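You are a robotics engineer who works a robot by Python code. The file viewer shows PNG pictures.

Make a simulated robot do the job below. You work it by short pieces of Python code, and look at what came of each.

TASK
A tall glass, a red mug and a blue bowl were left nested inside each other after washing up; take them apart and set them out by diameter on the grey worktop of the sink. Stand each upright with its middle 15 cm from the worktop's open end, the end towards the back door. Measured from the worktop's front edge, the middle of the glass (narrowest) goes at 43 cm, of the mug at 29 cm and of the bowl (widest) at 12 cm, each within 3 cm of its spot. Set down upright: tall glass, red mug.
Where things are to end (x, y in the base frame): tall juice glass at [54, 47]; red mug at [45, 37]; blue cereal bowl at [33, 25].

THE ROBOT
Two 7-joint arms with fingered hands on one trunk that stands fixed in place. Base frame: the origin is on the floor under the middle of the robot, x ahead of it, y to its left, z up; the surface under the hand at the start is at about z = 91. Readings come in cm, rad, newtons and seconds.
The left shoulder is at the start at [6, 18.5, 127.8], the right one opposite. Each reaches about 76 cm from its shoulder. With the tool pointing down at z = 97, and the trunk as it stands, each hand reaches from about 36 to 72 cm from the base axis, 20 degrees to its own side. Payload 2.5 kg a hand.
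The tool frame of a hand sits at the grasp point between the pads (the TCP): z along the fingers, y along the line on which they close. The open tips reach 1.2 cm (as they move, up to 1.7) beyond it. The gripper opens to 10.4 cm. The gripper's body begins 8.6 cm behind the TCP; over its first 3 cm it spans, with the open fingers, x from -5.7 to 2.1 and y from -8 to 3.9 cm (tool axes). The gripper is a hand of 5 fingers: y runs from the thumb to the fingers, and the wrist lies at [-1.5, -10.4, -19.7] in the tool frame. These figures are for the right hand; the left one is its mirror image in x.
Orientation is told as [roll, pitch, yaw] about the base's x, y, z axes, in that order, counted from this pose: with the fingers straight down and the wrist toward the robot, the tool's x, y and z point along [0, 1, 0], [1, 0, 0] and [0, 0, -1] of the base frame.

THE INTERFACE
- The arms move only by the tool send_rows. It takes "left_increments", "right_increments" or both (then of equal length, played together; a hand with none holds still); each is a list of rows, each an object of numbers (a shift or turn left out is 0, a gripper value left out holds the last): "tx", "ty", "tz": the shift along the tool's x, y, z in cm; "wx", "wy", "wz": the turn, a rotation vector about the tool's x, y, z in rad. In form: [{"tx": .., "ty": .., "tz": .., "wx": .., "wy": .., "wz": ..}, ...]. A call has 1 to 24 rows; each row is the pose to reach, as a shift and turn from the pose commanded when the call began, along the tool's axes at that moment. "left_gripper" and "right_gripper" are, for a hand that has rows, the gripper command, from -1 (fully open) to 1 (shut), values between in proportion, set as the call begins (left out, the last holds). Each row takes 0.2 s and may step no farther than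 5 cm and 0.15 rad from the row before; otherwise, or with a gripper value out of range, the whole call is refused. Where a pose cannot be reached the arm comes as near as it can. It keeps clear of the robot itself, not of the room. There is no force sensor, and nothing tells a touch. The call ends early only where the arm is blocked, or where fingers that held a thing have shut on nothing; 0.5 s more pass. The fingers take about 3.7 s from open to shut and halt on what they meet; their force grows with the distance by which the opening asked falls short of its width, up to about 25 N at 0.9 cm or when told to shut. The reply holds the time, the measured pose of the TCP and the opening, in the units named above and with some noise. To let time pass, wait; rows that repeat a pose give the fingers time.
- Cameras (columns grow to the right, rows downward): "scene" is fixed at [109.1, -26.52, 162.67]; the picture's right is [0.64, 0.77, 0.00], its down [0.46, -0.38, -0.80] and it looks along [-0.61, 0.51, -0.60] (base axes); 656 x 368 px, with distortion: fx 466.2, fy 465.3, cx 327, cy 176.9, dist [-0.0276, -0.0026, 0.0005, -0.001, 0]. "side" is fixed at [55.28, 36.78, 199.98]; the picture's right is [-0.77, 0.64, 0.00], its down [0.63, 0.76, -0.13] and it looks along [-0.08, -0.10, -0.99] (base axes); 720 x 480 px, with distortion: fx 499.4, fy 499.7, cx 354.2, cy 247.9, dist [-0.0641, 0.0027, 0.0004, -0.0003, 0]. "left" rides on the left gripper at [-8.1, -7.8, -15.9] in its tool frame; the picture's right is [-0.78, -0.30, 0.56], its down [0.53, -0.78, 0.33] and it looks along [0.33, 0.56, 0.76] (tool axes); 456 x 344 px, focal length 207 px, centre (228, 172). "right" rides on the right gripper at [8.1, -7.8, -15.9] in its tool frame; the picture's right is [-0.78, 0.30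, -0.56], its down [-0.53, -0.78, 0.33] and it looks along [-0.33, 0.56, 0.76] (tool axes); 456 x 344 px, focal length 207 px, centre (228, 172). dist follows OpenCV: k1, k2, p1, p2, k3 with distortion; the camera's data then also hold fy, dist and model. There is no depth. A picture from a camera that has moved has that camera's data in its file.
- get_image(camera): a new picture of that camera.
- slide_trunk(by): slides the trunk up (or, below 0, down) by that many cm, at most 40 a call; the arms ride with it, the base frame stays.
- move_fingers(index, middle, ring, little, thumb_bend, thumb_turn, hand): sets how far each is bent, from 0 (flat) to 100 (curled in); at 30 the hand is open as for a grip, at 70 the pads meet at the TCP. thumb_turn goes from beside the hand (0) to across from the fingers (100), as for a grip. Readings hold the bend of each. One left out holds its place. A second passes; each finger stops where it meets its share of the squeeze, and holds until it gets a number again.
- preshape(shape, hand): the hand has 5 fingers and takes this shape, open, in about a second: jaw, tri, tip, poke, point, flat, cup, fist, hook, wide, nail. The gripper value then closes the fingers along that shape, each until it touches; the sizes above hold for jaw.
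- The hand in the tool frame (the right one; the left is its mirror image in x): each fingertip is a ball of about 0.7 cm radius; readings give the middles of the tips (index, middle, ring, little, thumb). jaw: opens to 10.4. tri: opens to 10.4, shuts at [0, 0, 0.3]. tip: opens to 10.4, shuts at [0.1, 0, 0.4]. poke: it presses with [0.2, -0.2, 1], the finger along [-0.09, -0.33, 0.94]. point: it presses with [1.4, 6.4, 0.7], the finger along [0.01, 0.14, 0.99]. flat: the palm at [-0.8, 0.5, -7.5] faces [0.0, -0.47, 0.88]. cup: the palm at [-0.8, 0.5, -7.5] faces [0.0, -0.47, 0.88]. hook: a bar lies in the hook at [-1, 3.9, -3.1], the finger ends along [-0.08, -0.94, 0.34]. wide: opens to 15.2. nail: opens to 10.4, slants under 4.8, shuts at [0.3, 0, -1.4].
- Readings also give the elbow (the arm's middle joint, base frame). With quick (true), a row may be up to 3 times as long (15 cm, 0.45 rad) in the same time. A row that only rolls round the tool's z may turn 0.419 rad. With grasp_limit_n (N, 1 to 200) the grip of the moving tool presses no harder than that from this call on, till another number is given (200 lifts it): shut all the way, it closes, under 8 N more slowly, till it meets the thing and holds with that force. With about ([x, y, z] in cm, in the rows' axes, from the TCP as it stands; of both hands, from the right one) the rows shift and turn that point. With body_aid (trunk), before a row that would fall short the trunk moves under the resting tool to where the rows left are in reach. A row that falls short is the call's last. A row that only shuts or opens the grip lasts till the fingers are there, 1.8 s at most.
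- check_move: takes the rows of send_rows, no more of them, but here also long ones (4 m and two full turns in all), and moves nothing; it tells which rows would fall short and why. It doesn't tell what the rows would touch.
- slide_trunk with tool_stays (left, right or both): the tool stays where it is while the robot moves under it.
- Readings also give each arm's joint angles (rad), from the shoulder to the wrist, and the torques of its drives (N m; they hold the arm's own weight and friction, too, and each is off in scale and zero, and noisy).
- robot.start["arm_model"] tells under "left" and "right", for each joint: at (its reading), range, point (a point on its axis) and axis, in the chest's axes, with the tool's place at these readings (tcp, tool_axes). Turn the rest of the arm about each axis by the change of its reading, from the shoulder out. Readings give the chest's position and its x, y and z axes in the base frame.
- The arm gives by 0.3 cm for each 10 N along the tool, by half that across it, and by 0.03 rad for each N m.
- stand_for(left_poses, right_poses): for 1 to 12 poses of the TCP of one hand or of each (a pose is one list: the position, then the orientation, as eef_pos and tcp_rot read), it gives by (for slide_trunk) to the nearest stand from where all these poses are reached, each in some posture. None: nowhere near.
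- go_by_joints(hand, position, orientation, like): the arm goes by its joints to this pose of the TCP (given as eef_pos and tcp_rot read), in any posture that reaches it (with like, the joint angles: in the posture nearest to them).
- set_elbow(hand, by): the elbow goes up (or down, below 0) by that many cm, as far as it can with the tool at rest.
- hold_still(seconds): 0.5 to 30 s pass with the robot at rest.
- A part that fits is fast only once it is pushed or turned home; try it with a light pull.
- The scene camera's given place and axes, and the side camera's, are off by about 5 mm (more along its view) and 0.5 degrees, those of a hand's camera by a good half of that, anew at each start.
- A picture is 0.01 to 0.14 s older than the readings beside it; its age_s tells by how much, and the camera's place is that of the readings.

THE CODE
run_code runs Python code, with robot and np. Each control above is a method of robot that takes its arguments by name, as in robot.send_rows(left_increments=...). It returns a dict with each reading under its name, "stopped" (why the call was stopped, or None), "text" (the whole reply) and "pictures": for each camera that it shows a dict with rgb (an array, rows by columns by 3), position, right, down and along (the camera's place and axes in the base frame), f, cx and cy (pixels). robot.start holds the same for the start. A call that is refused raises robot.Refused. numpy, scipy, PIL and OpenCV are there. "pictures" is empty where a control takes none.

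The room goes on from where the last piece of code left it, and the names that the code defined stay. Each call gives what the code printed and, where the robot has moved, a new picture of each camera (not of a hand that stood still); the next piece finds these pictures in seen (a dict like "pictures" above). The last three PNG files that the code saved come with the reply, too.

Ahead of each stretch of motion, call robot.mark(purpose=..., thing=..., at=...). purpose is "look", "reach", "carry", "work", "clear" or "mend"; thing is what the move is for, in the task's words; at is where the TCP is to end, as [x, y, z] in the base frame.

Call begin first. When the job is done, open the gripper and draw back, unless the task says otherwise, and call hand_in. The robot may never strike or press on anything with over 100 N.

Request:
begin()

```text
The code runs in /workdir/runs/start0.
clock: 0.0
left_eef_pos: [38.82, 36.22, 127.59]
left_tcp_rot: [0.0, 0.0, 0.001]
left_opening: 10.33
left_shape: jaw
left_bend: [30.0, 30.0, 30.0, 30.0, 30.0, 97.0]
left_fingertips: [[-0.57, 5.76, 0.29], [1.1, 5.89, 0.4], [2.79, 6.02, -0.06], [4.24, 5.67, -1.91], [0.0, -5.86, 0.24]]
left_joint angles: [0.237, 1.841, 0.297, 1.834, 1.78, -1.389, 0.339]
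left_joint torques: [4.54, 7.37, 4.1, -1.23, -0.18, 0.79, -0.02]
left_elbow: [5.74, 44.52, 135.53]
right_eef_pos: [52.67, -6.06, 119.99]
right_tcp_rot: [-0.001, -0.001, 0.002]
right_opening: 10.37
right_shape: jaw
right_bend: [30.0, 30.0, 30.0, 30.0, 30.0, 97.0]
right_fingertips: [[0.62, 5.81, 0.31], [-1.04, 5.88, 0.36], [-2.77, 5.89, -0.05], [-4.3, 5.66, -1.85], [0.0, -5.93, 0.21]]
right_joint angles: [1.424, 0.354, -0.911, 1.6, 0.819, -1.827, 0.888]
right_joint torques: [9.97, 0.23, 4.13, 0.78, -0.56, 0.51, -0.01]
right_elbow: [31.93, -26.33, 125.37]
trunk travel left (down, up): [-67.3, 26.7]
chest position: [-0.1, -0.02, 127.73]
chest axes: [[1.0, 0.0002, 0.0], [-0.0002, 1.0, 0.0], [0.0, 0.0, 1.0]]
at 0 s; pictures: scene, right, left, side
```

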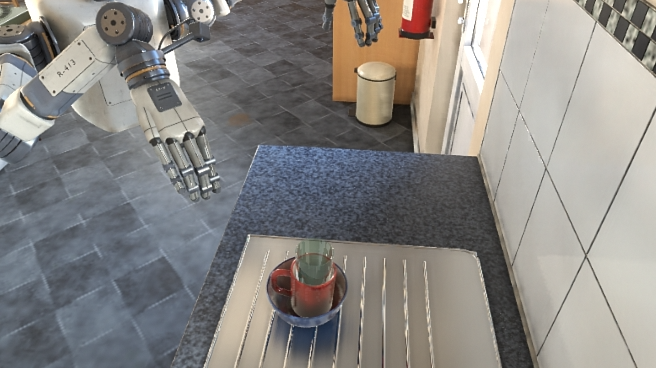

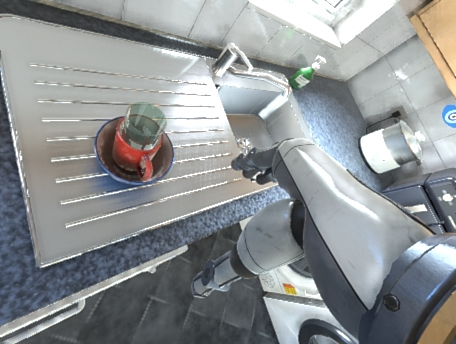

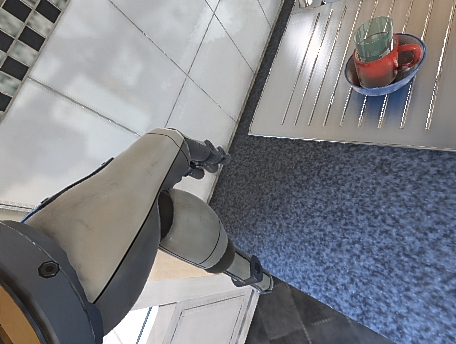

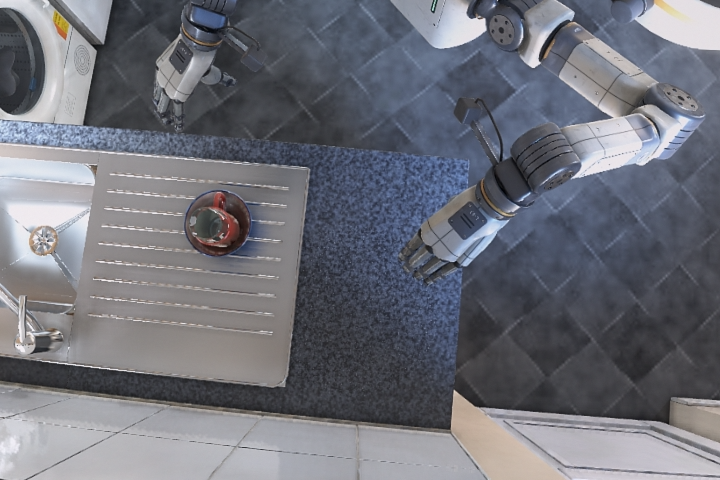

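```python
import json, cv2
from PIL import Image
S=robot.start
print(S.keys())
print(json.dumps(S['arm_model'],default=lambda o:np.array(o).tolist()))
for k,p in S['pictures'].items():
    print(k,{a:(b if a!='rgb' else b.shape) for a,b in p.items()})
def crop(p,box,s,name):
    im=Image.fromarray(np.asarray(p['rgb']).astype(np.uint8)).crop(box)
    im=im.resize((im.width*s,im.height*s),Image.BICUBIC); im.save(name)
P=S['pictures']
crop(P['scene'],(250,225,370,345),8,'a.png')
crop(P['side'],(170,175,270,275),9,'b.png')
crop(P['right'],(80,90,190,200),8,'c.png')
print([m for m in dir(robot) if not m.startswith('_')])
```

```text
dict_keys(['stopped', 'text', 'clock', 'left_eef_pos', 'left_tcp_rot', 'left_opening', 'left_shape', 'left_bend', 'left_fingertips', 'left_joint angles', 'left_joint torques', 'left_elbow', 'right_eef_pos', 'right_tcp_rot', 'right_opening', 'right_shape', 'right_bend', 'right_fingertips', 'right_joint angles', 'right_joint torques', 'right_elbow', 'trunk travel left (down, up)', 'chest position', 'chest axes', 'pictures', 'arm_model'])
{"left": {"at": [0.23719, 1.84045, 0.29706, 1.83469, 1.77989, -1.38928, 0.33894], "range": [[-1.15192, 2.96706], [-0.40143, 2.56563], [-2.56563, 2.56563], [0.03491, 2.51327], [-2.86234, 2.86234], [-2.00713, 2.00713], [-3.00197, 3.00197]], "point": [[6.0, 12.62, 0.0], [6.0, 18.5, 0.0], [5.49, 26.31, 2.1], [6.04, 44.37, 7.99], [13.43, 43.47, 12.2], [28.45, 37.69, 19.52], [31.76, 37.69, 15.12]], "axis": [[0.0, -1.0, 0.0], [0.972, 0.0, 0.2349], [0.0626, -0.9639, -0.259], [0.501, 0.2548, -0.8271], [-0.8496, 0.3267, -0.414], [-0.2652, -0.9432, -0.2001], [-0.6018, -0.0003, 0.7986]], "slides": [false, false, false, false, false, false, false], "tcp": [38.9, 36.2, -0.21], "tool_axes": [[-0.0004, 1.0, 0.0], [1.0, 0.0004, 0.0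], [0.0, 0.0, -1.0]]}, "right": {"at": [1.42349, 0.3543, -0.91071, 1.60029, 0.81873, -1.82788, 0.88837], "range": [[-1.15192, 2.96706], [-0.40143, 2.56563], [-2.56563, 2.56563], [0.03491, 2.51327], [-2.86234, 2.86234], [-2.00713, 2.00713], [-3.00197, 3.00197]], "point": [[6.0, -12.62, 0.0], [6.0, -18.5, 0.0], [13.51, -21.31, -1.11], [31.77, -26.39, -2.58], [36.42, -20.79, 1.92], [42.32, -7.52, 12.0], [45.63, -7.51, 7.6]], "axis": [[0.0, -1.0, 0.0], [-0.1468, 0.0, -0.9892], [0.9277, -0.3469, -0.1376], [-0.0945, -0.5751, 0.8126], [0.3336, 0.7508, 0.5701], [0.6205, -0.6302, 0.4668], [0.6016, 0.0006, -0.7988]], "slides": [false, false, false, false, false, false, false], "tcp": [52.76, -6.0, -7.73], "tool_axes": [[-0.0009, 1.0, 0.0], [1.0, 0.0009, -0.0002], [-0.0002, 0.0, -1.0]]}}
scene {'position': array([109.1 , -26.52, 162.67]), 'right': array([0.6402, 0.7682, 0.    ]), 'down': array([ 0.4605, -0.3838, -0.8004]), 'along': array([-0.6149,  0.5124, -0.5994]), 'f': 466.2, 'cx': 327.0, 'cy': 176.9, 'fy': 465.3, 'dist': array([-0.0276, -0.0026,  0.0005, -0.001 ,  0.    ]), 'model': 'radial', 'age_s': 0.04, 'rgb': (368, 656, 3)}
right {'position': array([ 44.94,   1.98, 135.94]), 'right': array([ 0.2958, -0.7752,  0.5583]), 'down': array([-0.7766, -0.5355, -0.332 ]), 'along': array([ 0.5563, -0.3354, -0.7604]), 'f': 206.9, 'cx': 228.0, 'cy': 172.0, 'age_s': 0.043, 'rgb': (344, 456, 3)}
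left {'position': array([ 31.05,  28.2 , 143.51]), 'right': array([-0.2942, -0.7766, -0.5571]), 'down': array([-0.7769,  0.5338, -0.3339]), 'along': array([ 0.5567,  0.3346, -0.7603]), 'f': 206.9, 'cx': 228.0, 'cy': 172.0, 'age_s': 0.039, 'rgb': (344, 456, 3)}
side {'position': array([ 55.28,  36.78, 199.98]), 'right': array([-0.7706,  0.6374,  0.    ]), 'down': array([ 0.6322,  0.7644, -0.1266]), 'along': array([-0.0807, -0.0975, -0.992 ]), 'f': 499.4, 'cx': 354.2, 'cy': 247.9, 'fy': 499.7, 'dist': array([-0.0641,  0.0027,  0.0004, -0.0003,  0.    ]), 'model': 'radial', 'age_s': 0.022, 'rgb': (480, 720, 3)}
['Refused', 'start']
at 0 s; pictures: a.png, b.png, c.png
```

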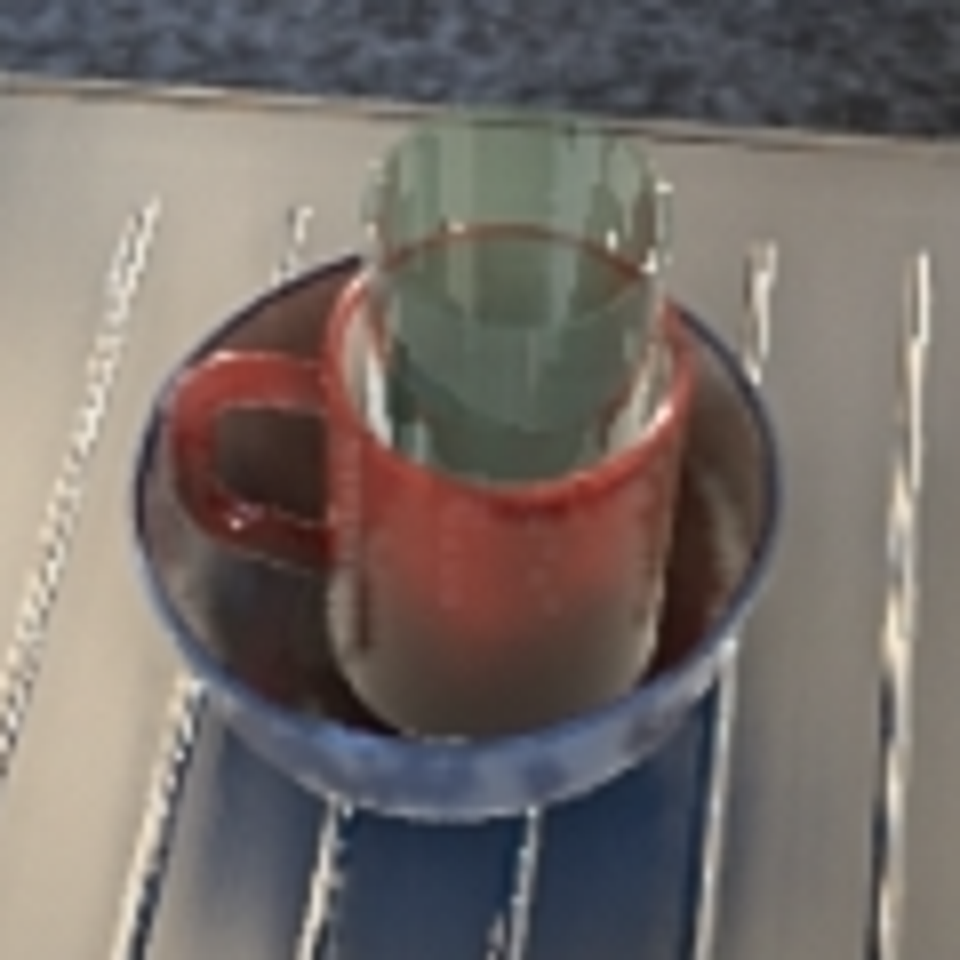

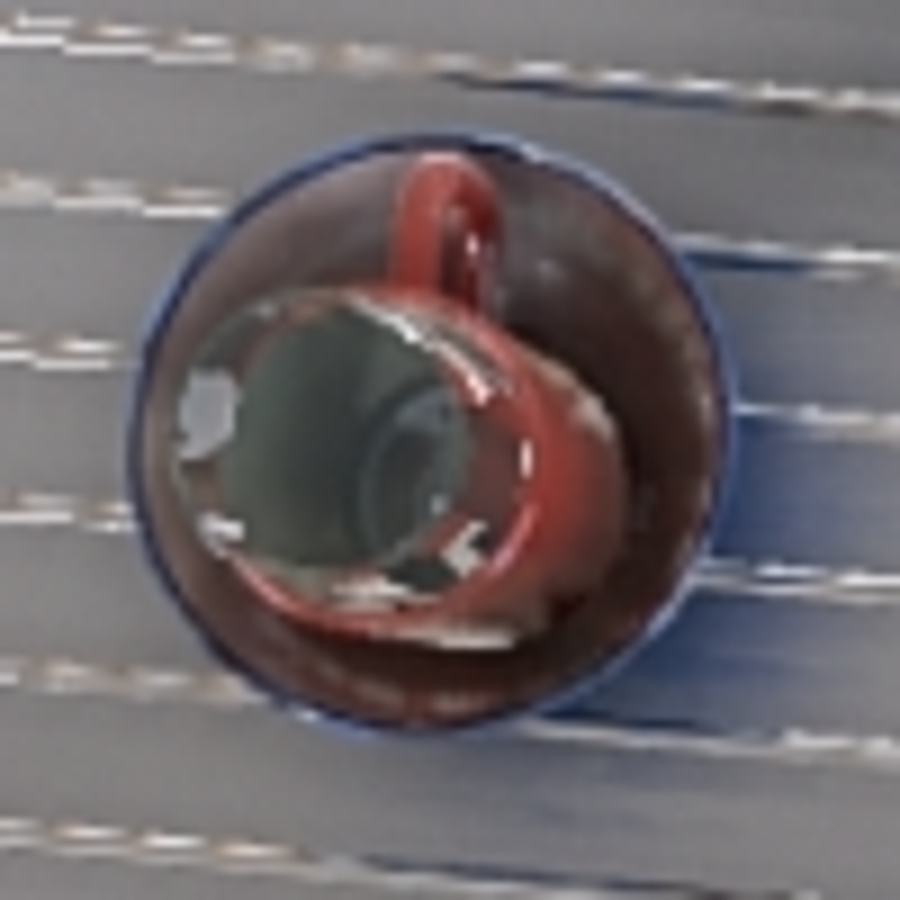

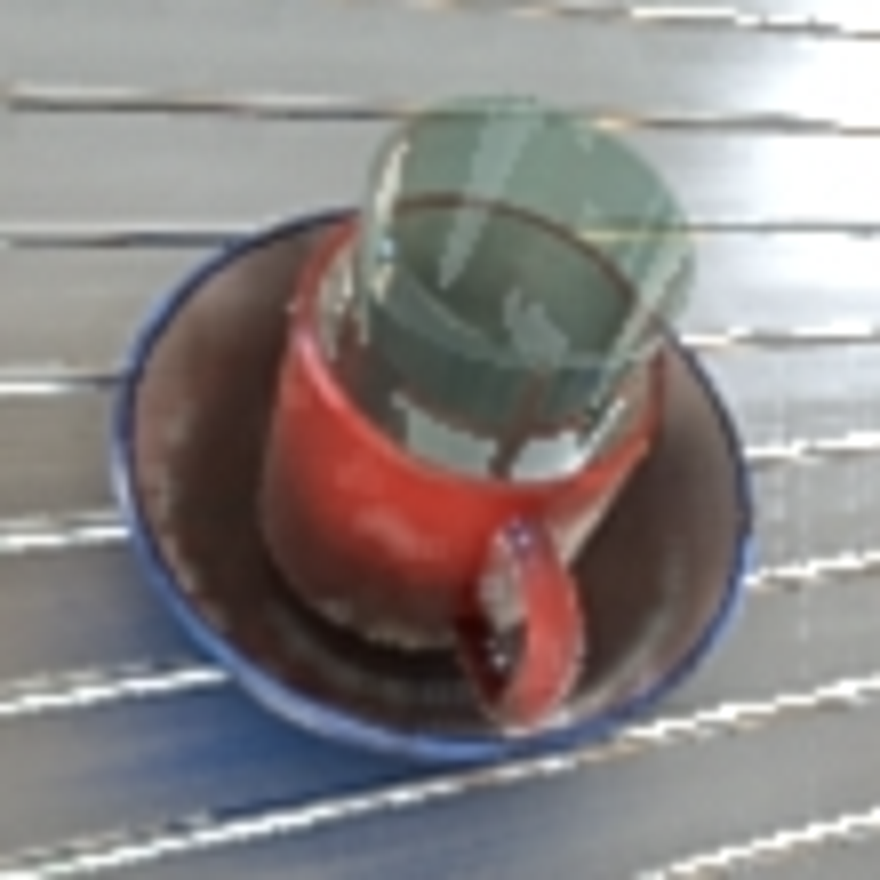

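```python
from scipy.optimize import least_squares
from scipy.spatial.transform import Rotation as Rot
def proj(p,X):
    X=np.atleast_2d(X)-np.array(p['position'])
    z=X@p['along']; x=X@p['right']/z; y=X@p['down']/z
    if 'dist' in p:
        k1,k2,p1,p2,k3=p['dist']; r2=x*x+y*y; f=1+k1*r2+k2*r2*r2+k3*r2**3
        x,y=x*f+2*p1*x*y+p2*(r2+2*x*x), y*f+p1*(r2+2*y*y)+2*p2*x*y
    return np.stack([p['f']*x+p['cx'],p.get('fy',p['f'])*y+p['cy']],1)
def ray(p,uv):
    uv=np.atleast_2d(np.array(uv,float))
    K=np.array([[p['f'],0,p['cx']],[0,p.get('fy',p['f']),p['cy']],[0,0,1]])
    n=cv2.undistortPoints(uv.reshape(-1,1,2),K,np.array(p.get('dist',np.zeros(5)),float)).reshape(-1,2)
    d=n[:,:1]*p['right']+n[:,1:]*p['down']+p['along']
    return d/np.linalg.norm(d,axis=1,keepdims=True)
def onz(p,uv,z):
    d=ray(p,uv); o=np.array(p['position'])
    return o+d*((z-o[2])/d[:,2:3])
def tri(obs):
    A=np.zeros((3,3));b=np.zeros(3)
    for p,uv in obs:
        d=ray(p,uv)[0];M=np.eye(3)-np.outer(d,d);A+=M;b+=M@p['position']
    X=np.linalg.solve(A,b)
    return X,[np.round(proj(p,X)[0]-uv,1) for p,uv in obs]
def avg(cam,n=8):
    ims=[]
    for i in range(n):
        r=robot.get_image(camera=cam); p=r['pictures'][cam]; ims.append(np.asarray(p['rgb']).astype(float))
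    p=dict(p); p['rgb']=np.mean(ims,0); return p
A0={c:avg(c,4) for c in ['scene','side','left','right']}
crop(A0['left'],(335,5,435,105),9,'a.png')
crop(A0['scene'],(0,0,656,368),2,'b.png')
crop(A0['side'],(0,0,720,480),2,'c.png')
print(tri([(P['scene'],(259,145)),(P['side'],(469,160))]))
print(tri([(P['scene'],(248,235)),(P['side'],(310,168)),(P['right'],(38,266))]))
print(tri([(P['scene'],(476,251)),(P['side'],(285,386)),(P['left'],(249,134))]))
print(onz(P['side'],[(469,160),(451,430),(0,120)],91))
```

```text
(array([14.74593405, 27.59715072, 93.44323163]), [array([-1. , -0.3]), array([-0.1,  1.3])])
(array([42.89970233,  6.34099705, 93.22362115]), [array([-1.5,  0.5]), array([-0.5,  0.1]), array([-2.7, -1. ])])
(array([76.58569433, 39.50170705, 92.78736749]), [array([-4. ,  1.6]), array([-0.7,  0.5]), array([-2.4,  0.1])])
[[ 13.609632    27.18353864  91.        ]
 [ 55.39813127  69.20454686  91.        ]
 [ 91.55574152 -50.89942624  91.        ]]
at 0 s; pictures: a.png, b.png, c.png
```

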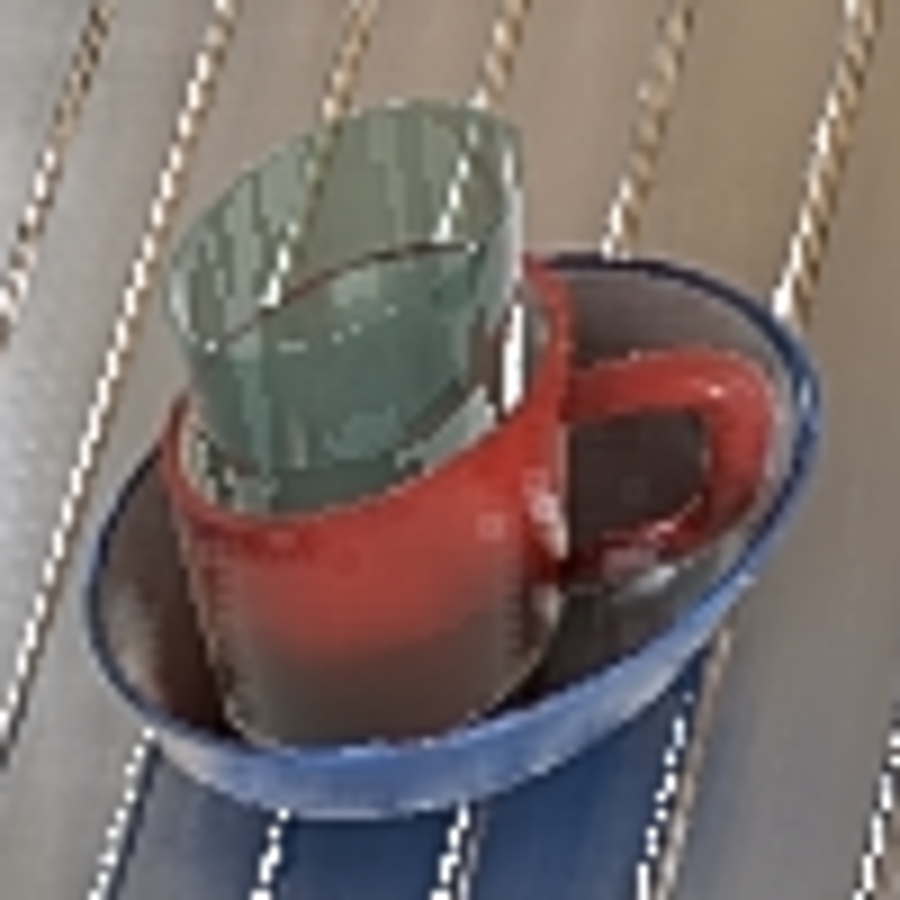

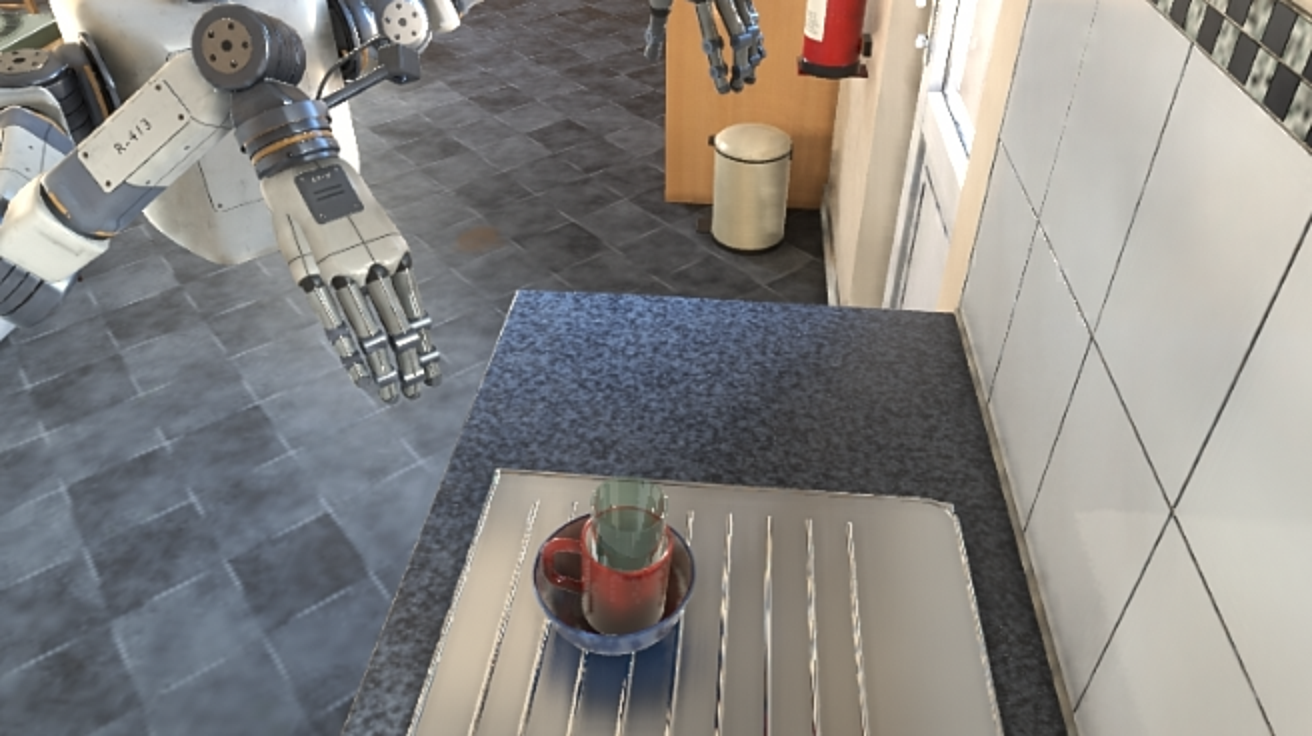

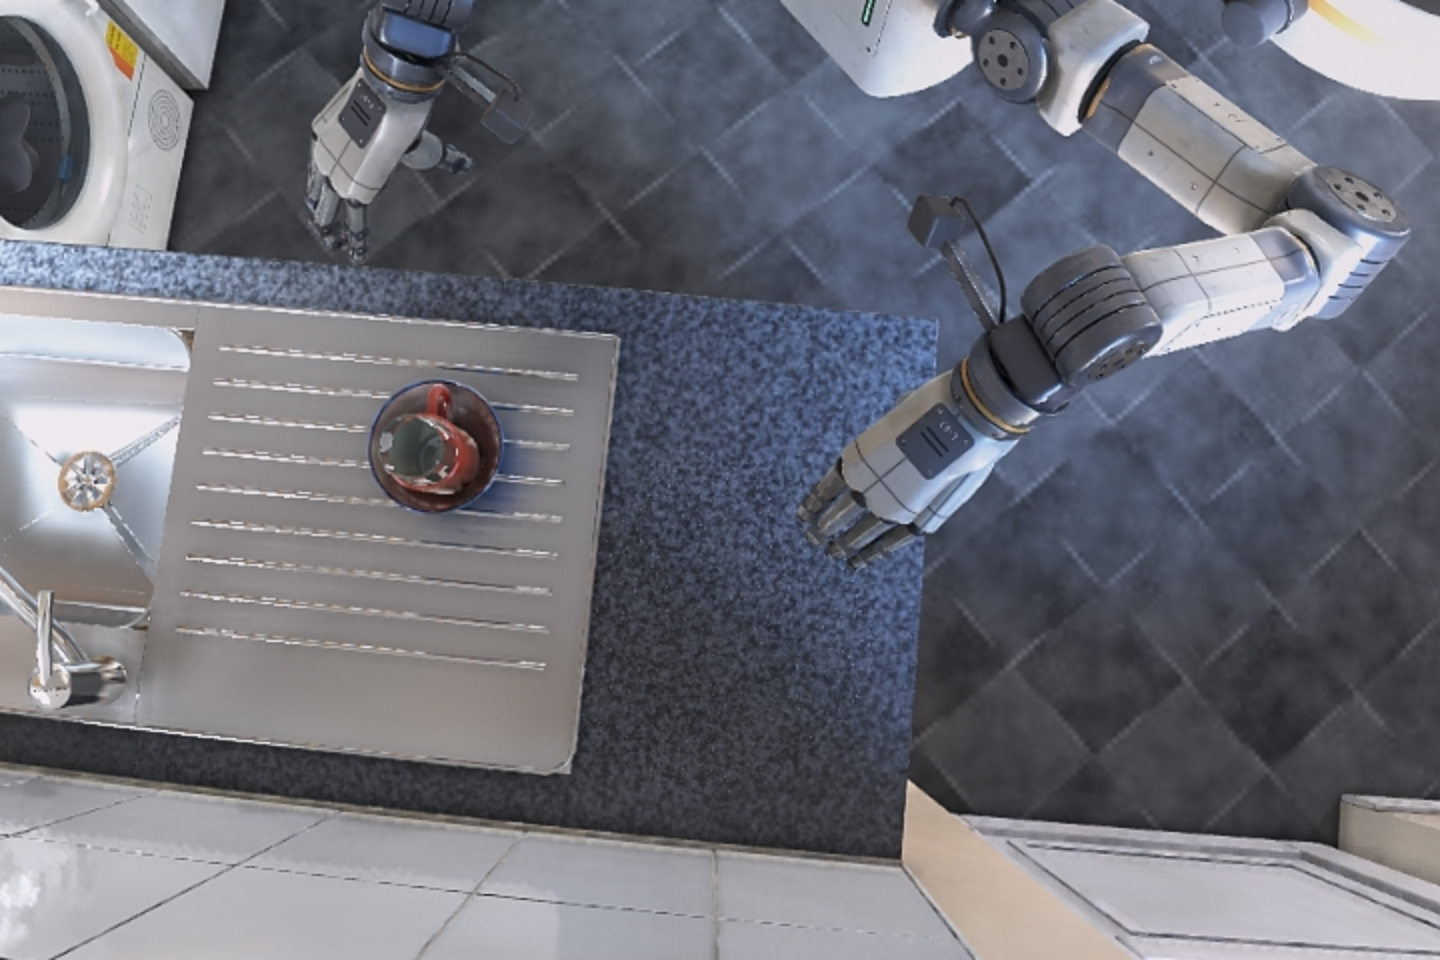

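```python
crop(A0['scene'],(230,130,500,310),5,'a.png')
crop(A0['right'],(0,0,260,290),4,'b.png')
crop(A0['left'],(226,0,456,170),6,'c.png')
```

```text
at 0 s; pictures: a.png, b.png, c.png
```

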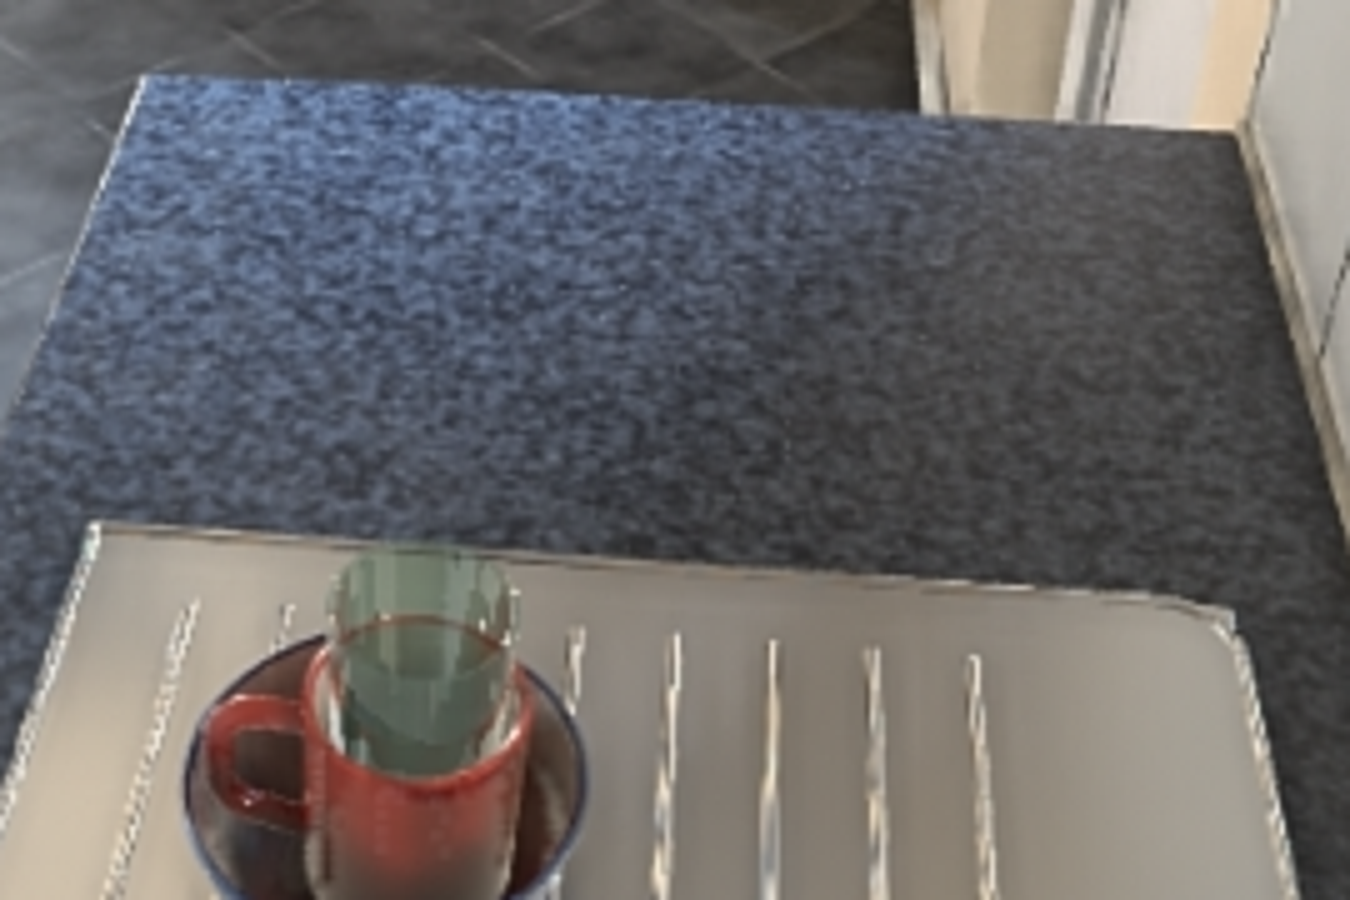

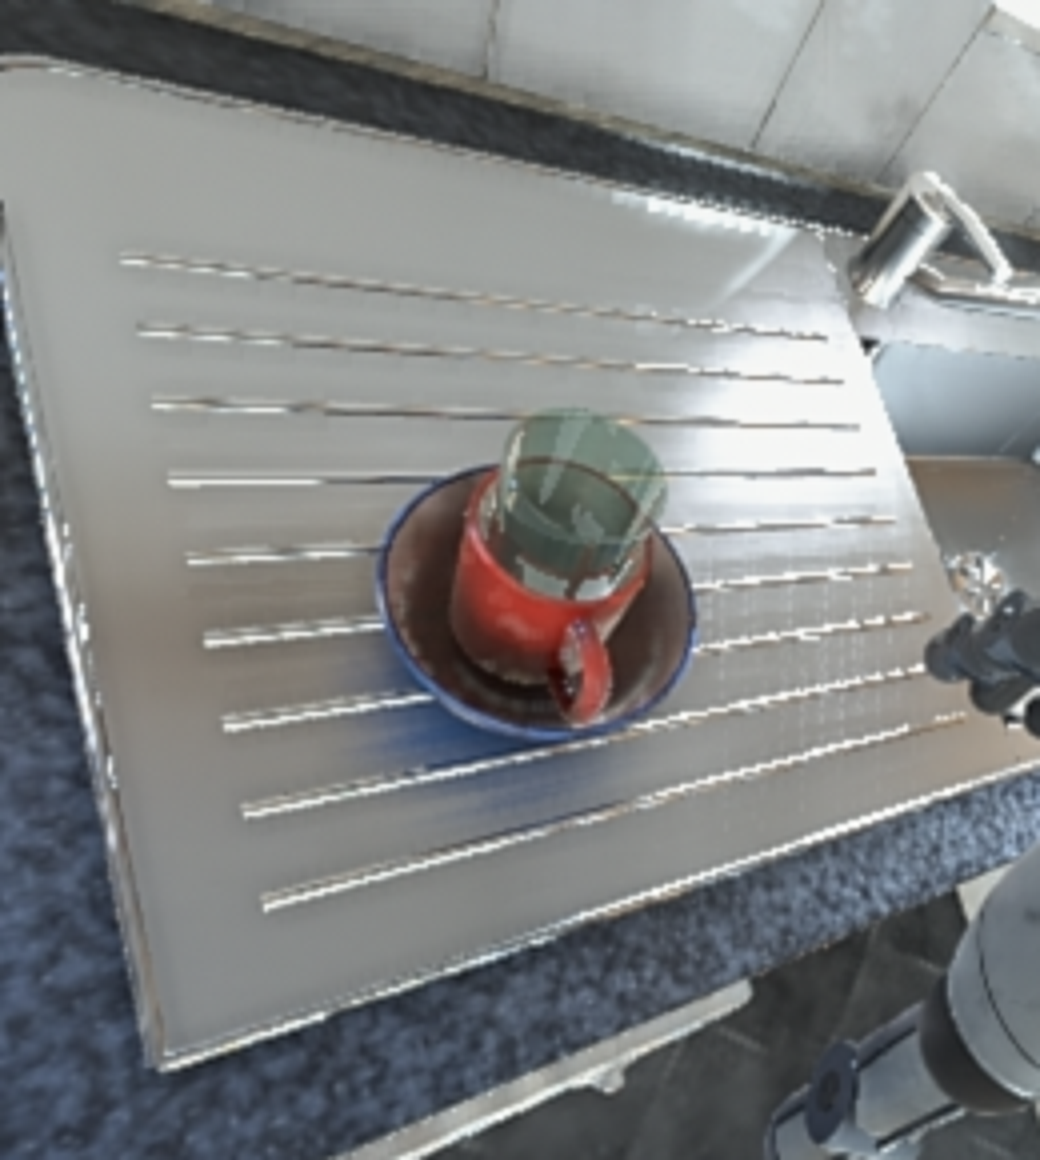

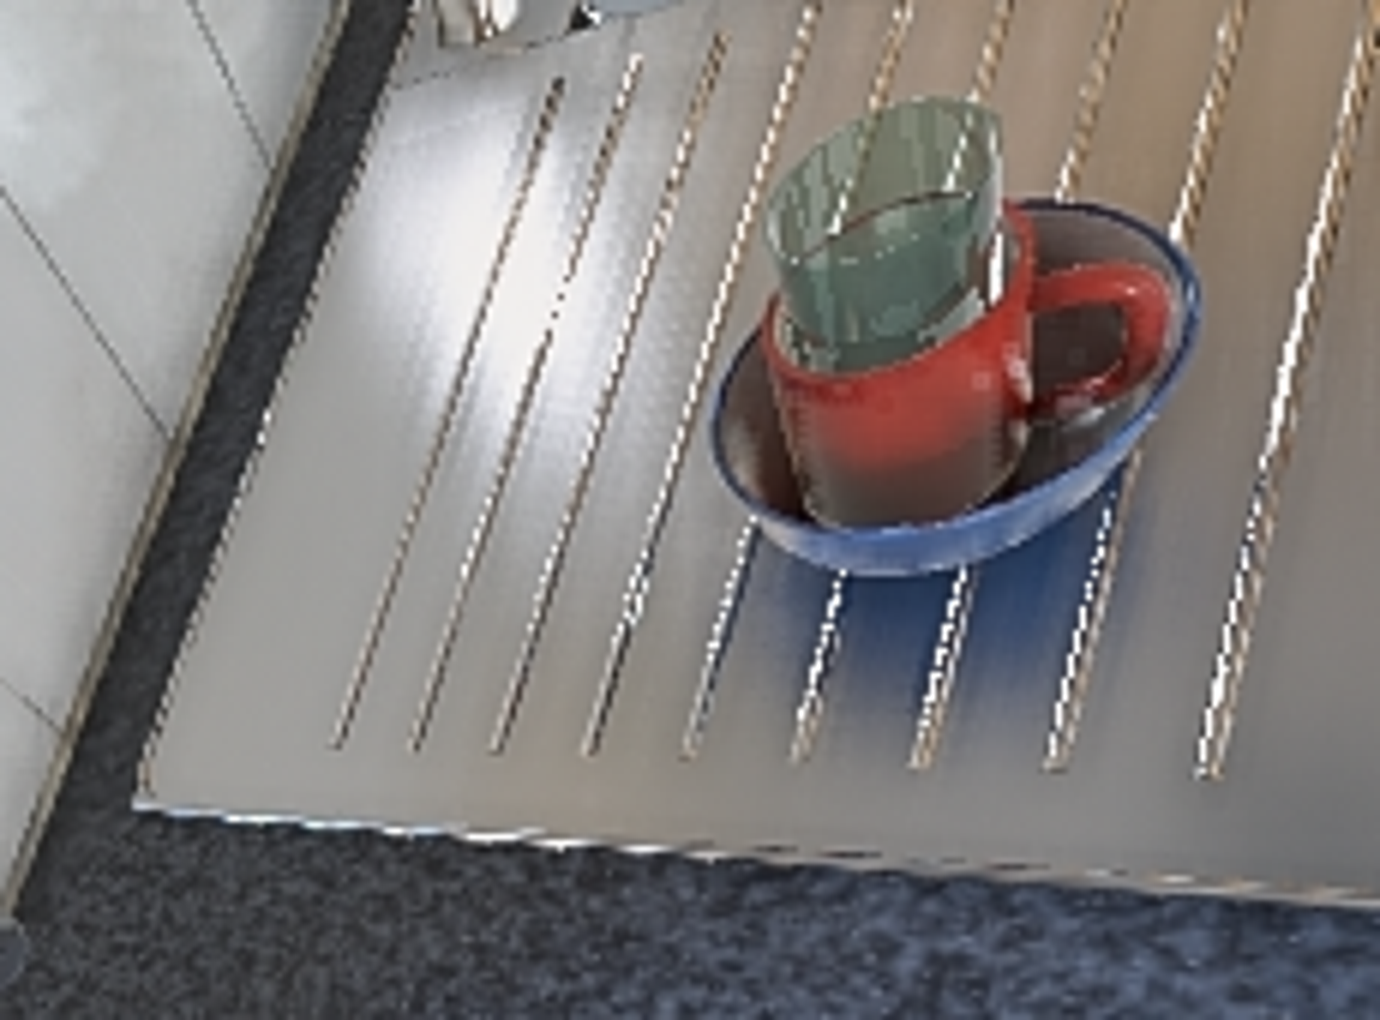

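```python
crop(A0['side'],(70,150,330,400),5,'a.png')
R0=np.array([[0,1,0],[1,0,0],[0,0,-1.]]).T
def Rof(rpy): return Rot.from_euler('xyz',rpy).as_matrix()@R0
def rpyof(R): return Rot.from_matrix(R@R0.T).as_euler('xyz')
def tips(r,h): return np.array(r[h+'_eef_pos'])+np.array(r[h+'_fingertips'])@Rof(r[h+'_tcp_rot']).T
from PIL import ImageDraw
def over(p,box,s,name,pts=(),curves=()):
    im=Image.fromarray(np.asarray(p['rgb']).astype(np.uint8)).crop(box)
    im=im.resize((int(im.width*s),int(im.height*s)),Image.BICUBIC); d=ImageDraw.Draw(im)
    for X in pts:
        u=(proj(p,X)[0]-box[:2])*s; d.ellipse([u[0]-3,u[1]-3,u[0]+3,u[1]+3],outline=(255,255,0),width=2)
    for C in curves:
        U=(proj(p,C)-box[:2])*s
        for u in U: d.ellipse([u[0]-1,u[1]-1,u[0]+1,u[1]+1],fill=(255,255,0))
    if name: im.save(name)
    return im
def mont(ims,name):
    W=sum(i.width for i in ims);H=max(i.height for i in ims);M=Image.new('RGB',(W,H));x=0
    for i in ims: M.paste(i,(x,0));x+=i.width
    M.save(name)
mont([over(A0['scene'],(150,130,240,220),8,None,tips(S,'right')),over(A0['scene'],(310,0,400,90),8,None,tips(S,'left'))],'b.png')
mont([over(A0['side'],(145,50,245,150),7,None,tips(S,'right')),over(A0['side'],(385,200,485,300),7,None,tips(S,'left'))],'c.png')
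```

```text
at 0 s; pictures: a.png, b.png, c.png
```

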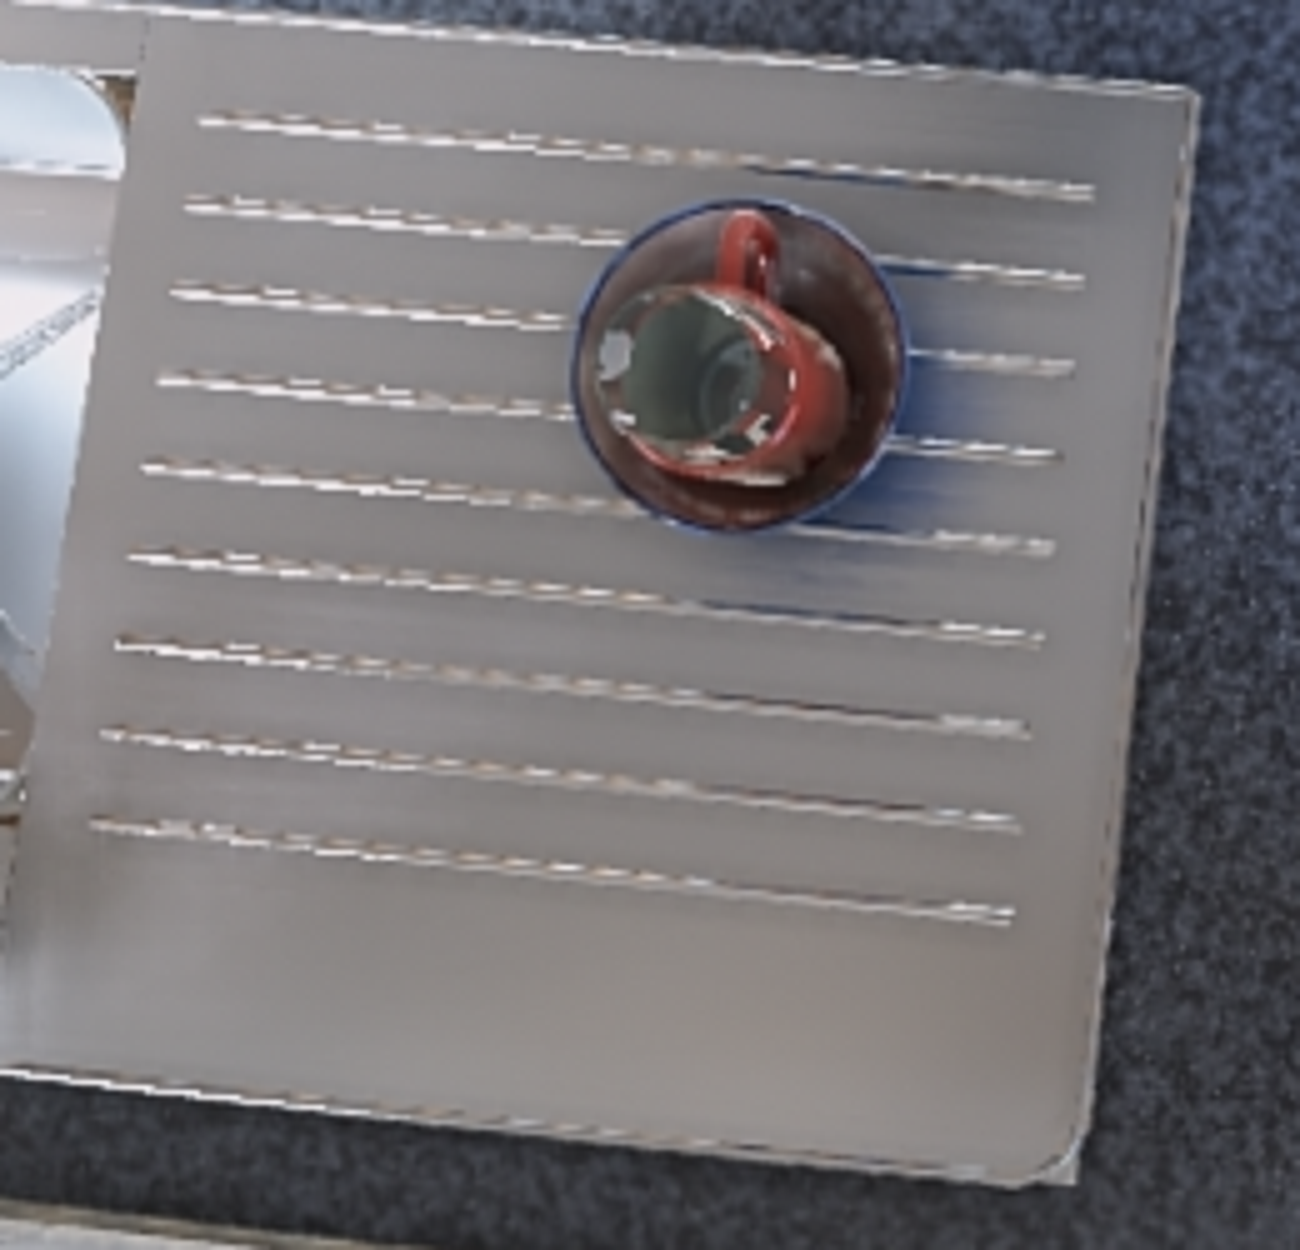

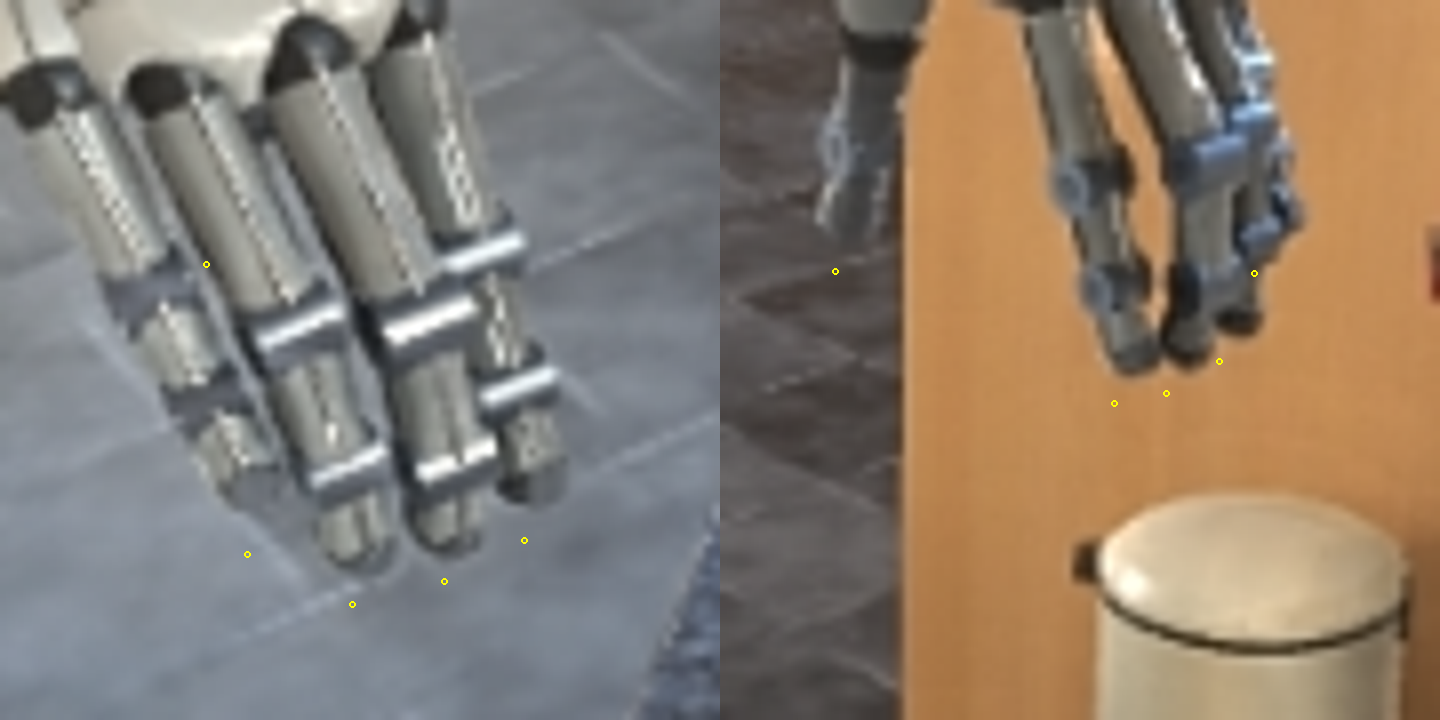

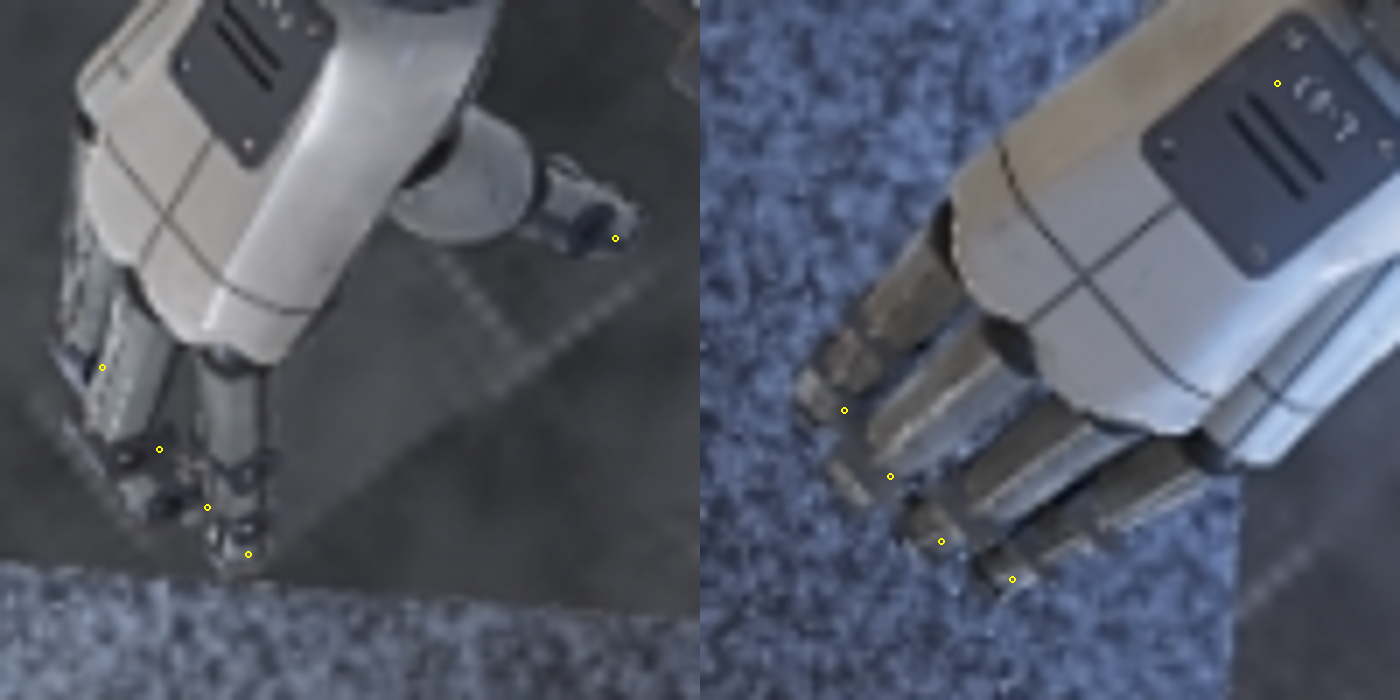

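```python
def cv(o,s,d): 
    if isinstance(d,dict): return {k:np.array(o)+np.array(v)/s for k,v in d.items()}
    return np.array(o)+np.array(d,float)/s
LM={}
LM['scene']=cv((230,130),5,dict(wc=(143,76),df=(92,524),db=(1233,609),a1=(191,601),a2=(289,605),a5=(577,627),a6=(675,634),a7=(774,641),a8=(873,648),a9=(973,656)))
LM['right']=cv((0,0),4,dict(a9=(121,261),a8=(137,331),a7=(152,404),a6=(168,481),a5=(187,559),a4=(204,639),a3=(222,724),a2=(243,811),a1=(263,903),b9=(829,337),b8=(845,381),b7=(860,426),b6=(877,471),b5=(895,519),b4=(913,566),b3=(930,616),b1=(966,717),df=(155,1073)))
LM['left']=cv((226,0),6,dict(a9=(335,749),a8=(413,751),a7=(495,753),a6=(589,756),a5=(688,760),a4=(797,764),a3=(920,768),a2=(1055,772),a1=(1209,778),b9=(558,78),b8=(636,55),b7=(720,33),db=(133,806)))
LM['side']=cv((70,150),5,dict(a1=(1094,192),a2=(1085,280),a3=(1075,367),a4=(1064,457),a5=(1054,547),a6=(1043,639),a7=(1032,731),a8=(1023,825),a9=(1013,917),b1=(200,119),b2=(186,204),b3=(171,290),b4=(157,378),b5=(142,466),b6=(129,554),b7=(116,642),b8=(102,732),b9=(90,823),df=(1199,89),db=(1075,1185)))
LM['side']['wc']=np.array([469.3,160.3])
KN={'scene':(np.vstack([tips(S,'right')[:4],tips(S,'left')[[0,1,2,4]]]),np.vstack([cv((150,130),8,[(533,470),(447,522),(355,540),(250,485)]),cv((220,0),8,[(1133,350),(1188,343),(1238,312),(848,222)])]))}
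RIM={'scene':cv((250,225),8,dict(bowl=[(140,490),(152,425),(205,347),(290,285),(350,262),(700,328),(748,392),(775,490),(755,580),(690,665),(600,720),(450,745),(300,722),(200,650),(155,570)],mug=[(333,350),(345,295),(420,240),(500,228),(600,247),(680,330),(685,380),(650,440),(580,480),(510,490),(430,475),(365,430)],glass=[(365,210),(385,160),(440,118),(515,105),(600,120),(655,170),(670,220),(640,280),(590,315),(520,328),(440,310),(390,270)])),
'side':cv((170,175),9,dict(bowl=[(135,440),(160,310),(230,210),(330,153),(430,138),(540,160),(650,230),(715,330),(730,430),(705,550),(640,640),(540,705),(420,727),(300,700),(210,635),(155,540)],mug=[(535,470),(520,385),(470,325),(390,292),(520,540),(460,600),(370,625),(280,605),(235,565)],glass=[(172,430),(195,350),(260,298),(330,288),(400,315),(455,375),(468,440),(440,520),(380,565),(310,572),(230,545),(185,490)])),
'right':cv((80,90),8,dict(bowl=[(122,440),(140,355),(210,270),(290,225),(350,213),(690,355),(735,440),(748,520),(725,610),(660,690),(570,735),(470,748),(360,730),(260,680),(180,600),(135,510)],mug=[(303,320),(320,255),(390,208),(450,198),(530,213),(610,265),(660,350),(650,430),(590,478),(520,490),(430,470),(350,415)],glass=[(368,200),(395,135),(450,100),(510,96),(590,120),(660,180),(695,260),(675,325),(610,362),(540,365),(460,335),(395,275)])),
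'left':cv((335,5),9,dict(bowl=[(92,600),(110,525),(155,460),(560,260),(630,260),(720,285),(790,345),(812,420),(790,500),(720,595),(620,665),(500,720),(380,750),(270,752),(170,725),(110,665)],mug=[(170,440),(185,495),(240,522),(320,520),(420,485),(510,425),(560,350),(560,290),(520,255),(450,247),(370,262),(290,298),(220,348)],glass=[(168,280),(200,210),(280,145),(360,110),(440,102),(500,125),(520,170),(490,240),(420,300),(350,335),(280,350),(200,340)]))}
cams=['scene','side','right','left']
def adj(p,d):
    q=dict(p); M=np.stack([p['right'],p['down'],p['along']],1)
    q['position']=np.array(p['position'])+M@d[:3]; M2=M@Rot.from_rotvec(d[3:]).as_matrix()
    q['right'],q['down'],q['along']=M2.T; return q
def circ(c,n=90):
    t=np.linspace(0,2*np.pi,n,endpoint=False); return np.stack([c[0]+c[3]*np.cos(t),c[1]+c[3]*np.sin(t),np.full(n,c[2])],1)
def rimres(p,uv,c):
    X=onz(p,uv,c[2]); v=X[:,:2]-c[:2]; a=np.arctan2(v[:,1],v[:,0])
    f=lambda a: proj(p,np.stack([c[0]+c[3]*np.cos(a),c[1]+c[3]*np.sin(a),np.full(len(a),c[2])],1))
    u=f(a); t=f(a+1e-3)-u; t/=np.linalg.norm(t,axis=1,keepdims=True); e=uv-u
    return e[:,0]*t[:,1]-e[:,1]*t[:,0]
names=sorted({k for c in LM for k in LM[c]})
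def unpack(x):
    D={c:x[6*i:6*i+6] for i,c in enumerate(cams)}; o=24
    zr,zd,zw=x[o:o+3]; o+=3
    L={n:np.r_[x[o+2*i:o+2*i+2], zw if n=='wc' else zd if n[0]=='d' else zr] for i,n in enumerate(names)}; o+=2*len(names)
    C={n:x[o+4*i:o+4*i+4] for i,n in enumerate(['bowl','mug','glass'])}
    return D,L,C
def res(x):
    D,L,C=unpack(x); r=[]
    for c in cams:
        p=adj(A0[c],D[c]); k=1 if c in('scene','side') else .6
        r+=list(D[c]/(k*np.array([.5,.5,.8,.009,.009,.009])))
        for n,uv in LM[c].items(): r+=list((proj(p,L[n])[0]-uv)/(0.4 if n[0] in 'ab' else 0.8))
        if c in KN: r+=list((proj(p,KN[c][0])-KN[c][1]).ravel()/1.0)
        for n in C: r+=list(rimres(p,RIM[c][n],C[n])/0.6)
    return np.array(r)
x0=np.r_[np.zeros(24),91.5,91.5,91,np.concatenate([onz(A0['side'],LM['side'][n],91)[0,:2] for n in names]),65,2,97,7,65,2,101,4,65,2,105,3]
sol=least_squares(res,x0,loss='soft_l1'); D,L,C=unpack(sol.x)
np.set_printoptions(precision=3,suppress=True)
print(np.std(sol.fun)); print(D); print(C); print({k:L[k] for k in ['wc','df','db','a1','a9','b1','b9']})
cov=np.linalg.inv(sol.jac.T@sol.jac); print(np.sqrt(np.diag(cov))[[24,25,26]],np.sqrt(np.diag(cov))[-12:])
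B0={c:adj(A0[c],D[c]) for c in cams}
cs=[circ(c) for c in C.values()]
mont([over(B0['scene'],(255,230,365,340),6,None,curves=cs),over(B0['side'],(170,175,270,275),7,None,curves=cs)],'a.png')
mont([over(B0['right'],(80,90,190,200),6,None,curves=cs),over(B0['left'],(335,5,435,105),7,None,curves=cs)],'b.png')
```

```text
0.5808272825641343
{'scene': array([ 0.187,  0.769,  0.334, -0.005, -0.005, -0.004]), 'side': array([ 0.034, -0.312, -0.298, -0.008,  0.001,  0.002]), 'right': array([-0.005, -0.296, -0.023,  0.003, -0.006,  0.003]), 'left': array([-0.186,  0.074,  0.599, -0.004, -0.005,  0.003])}
{'bowl': array([65.748,  4.874, 97.561,  6.988]), 'mug': array([ 66.62 ,   5.759, 101.708,   3.724]), 'glass': array([ 66.759,   5.921, 106.059,   3.13 ])}
{'wc': array([13.701, 27.782, 90.892]), 'df': array([42.808,  6.354, 91.545]), 'db': array([77.118, 40.113, 91.545]), 'a1': array([49.399,  7.08 , 91.729]), 'a9': array([72.019, 29.634, 91.729]), 'b1': array([ 78.404, -21.78 ,  91.729]), 'b9': array([101.148,   0.581,  91.729])}
[0.257 0.305 0.525] [0.187 0.131 0.225 0.035 0.181 0.13  0.207 0.028 0.174 0.126 0.188 0.023]
at 0 s; pictures: a.png, b.png
```

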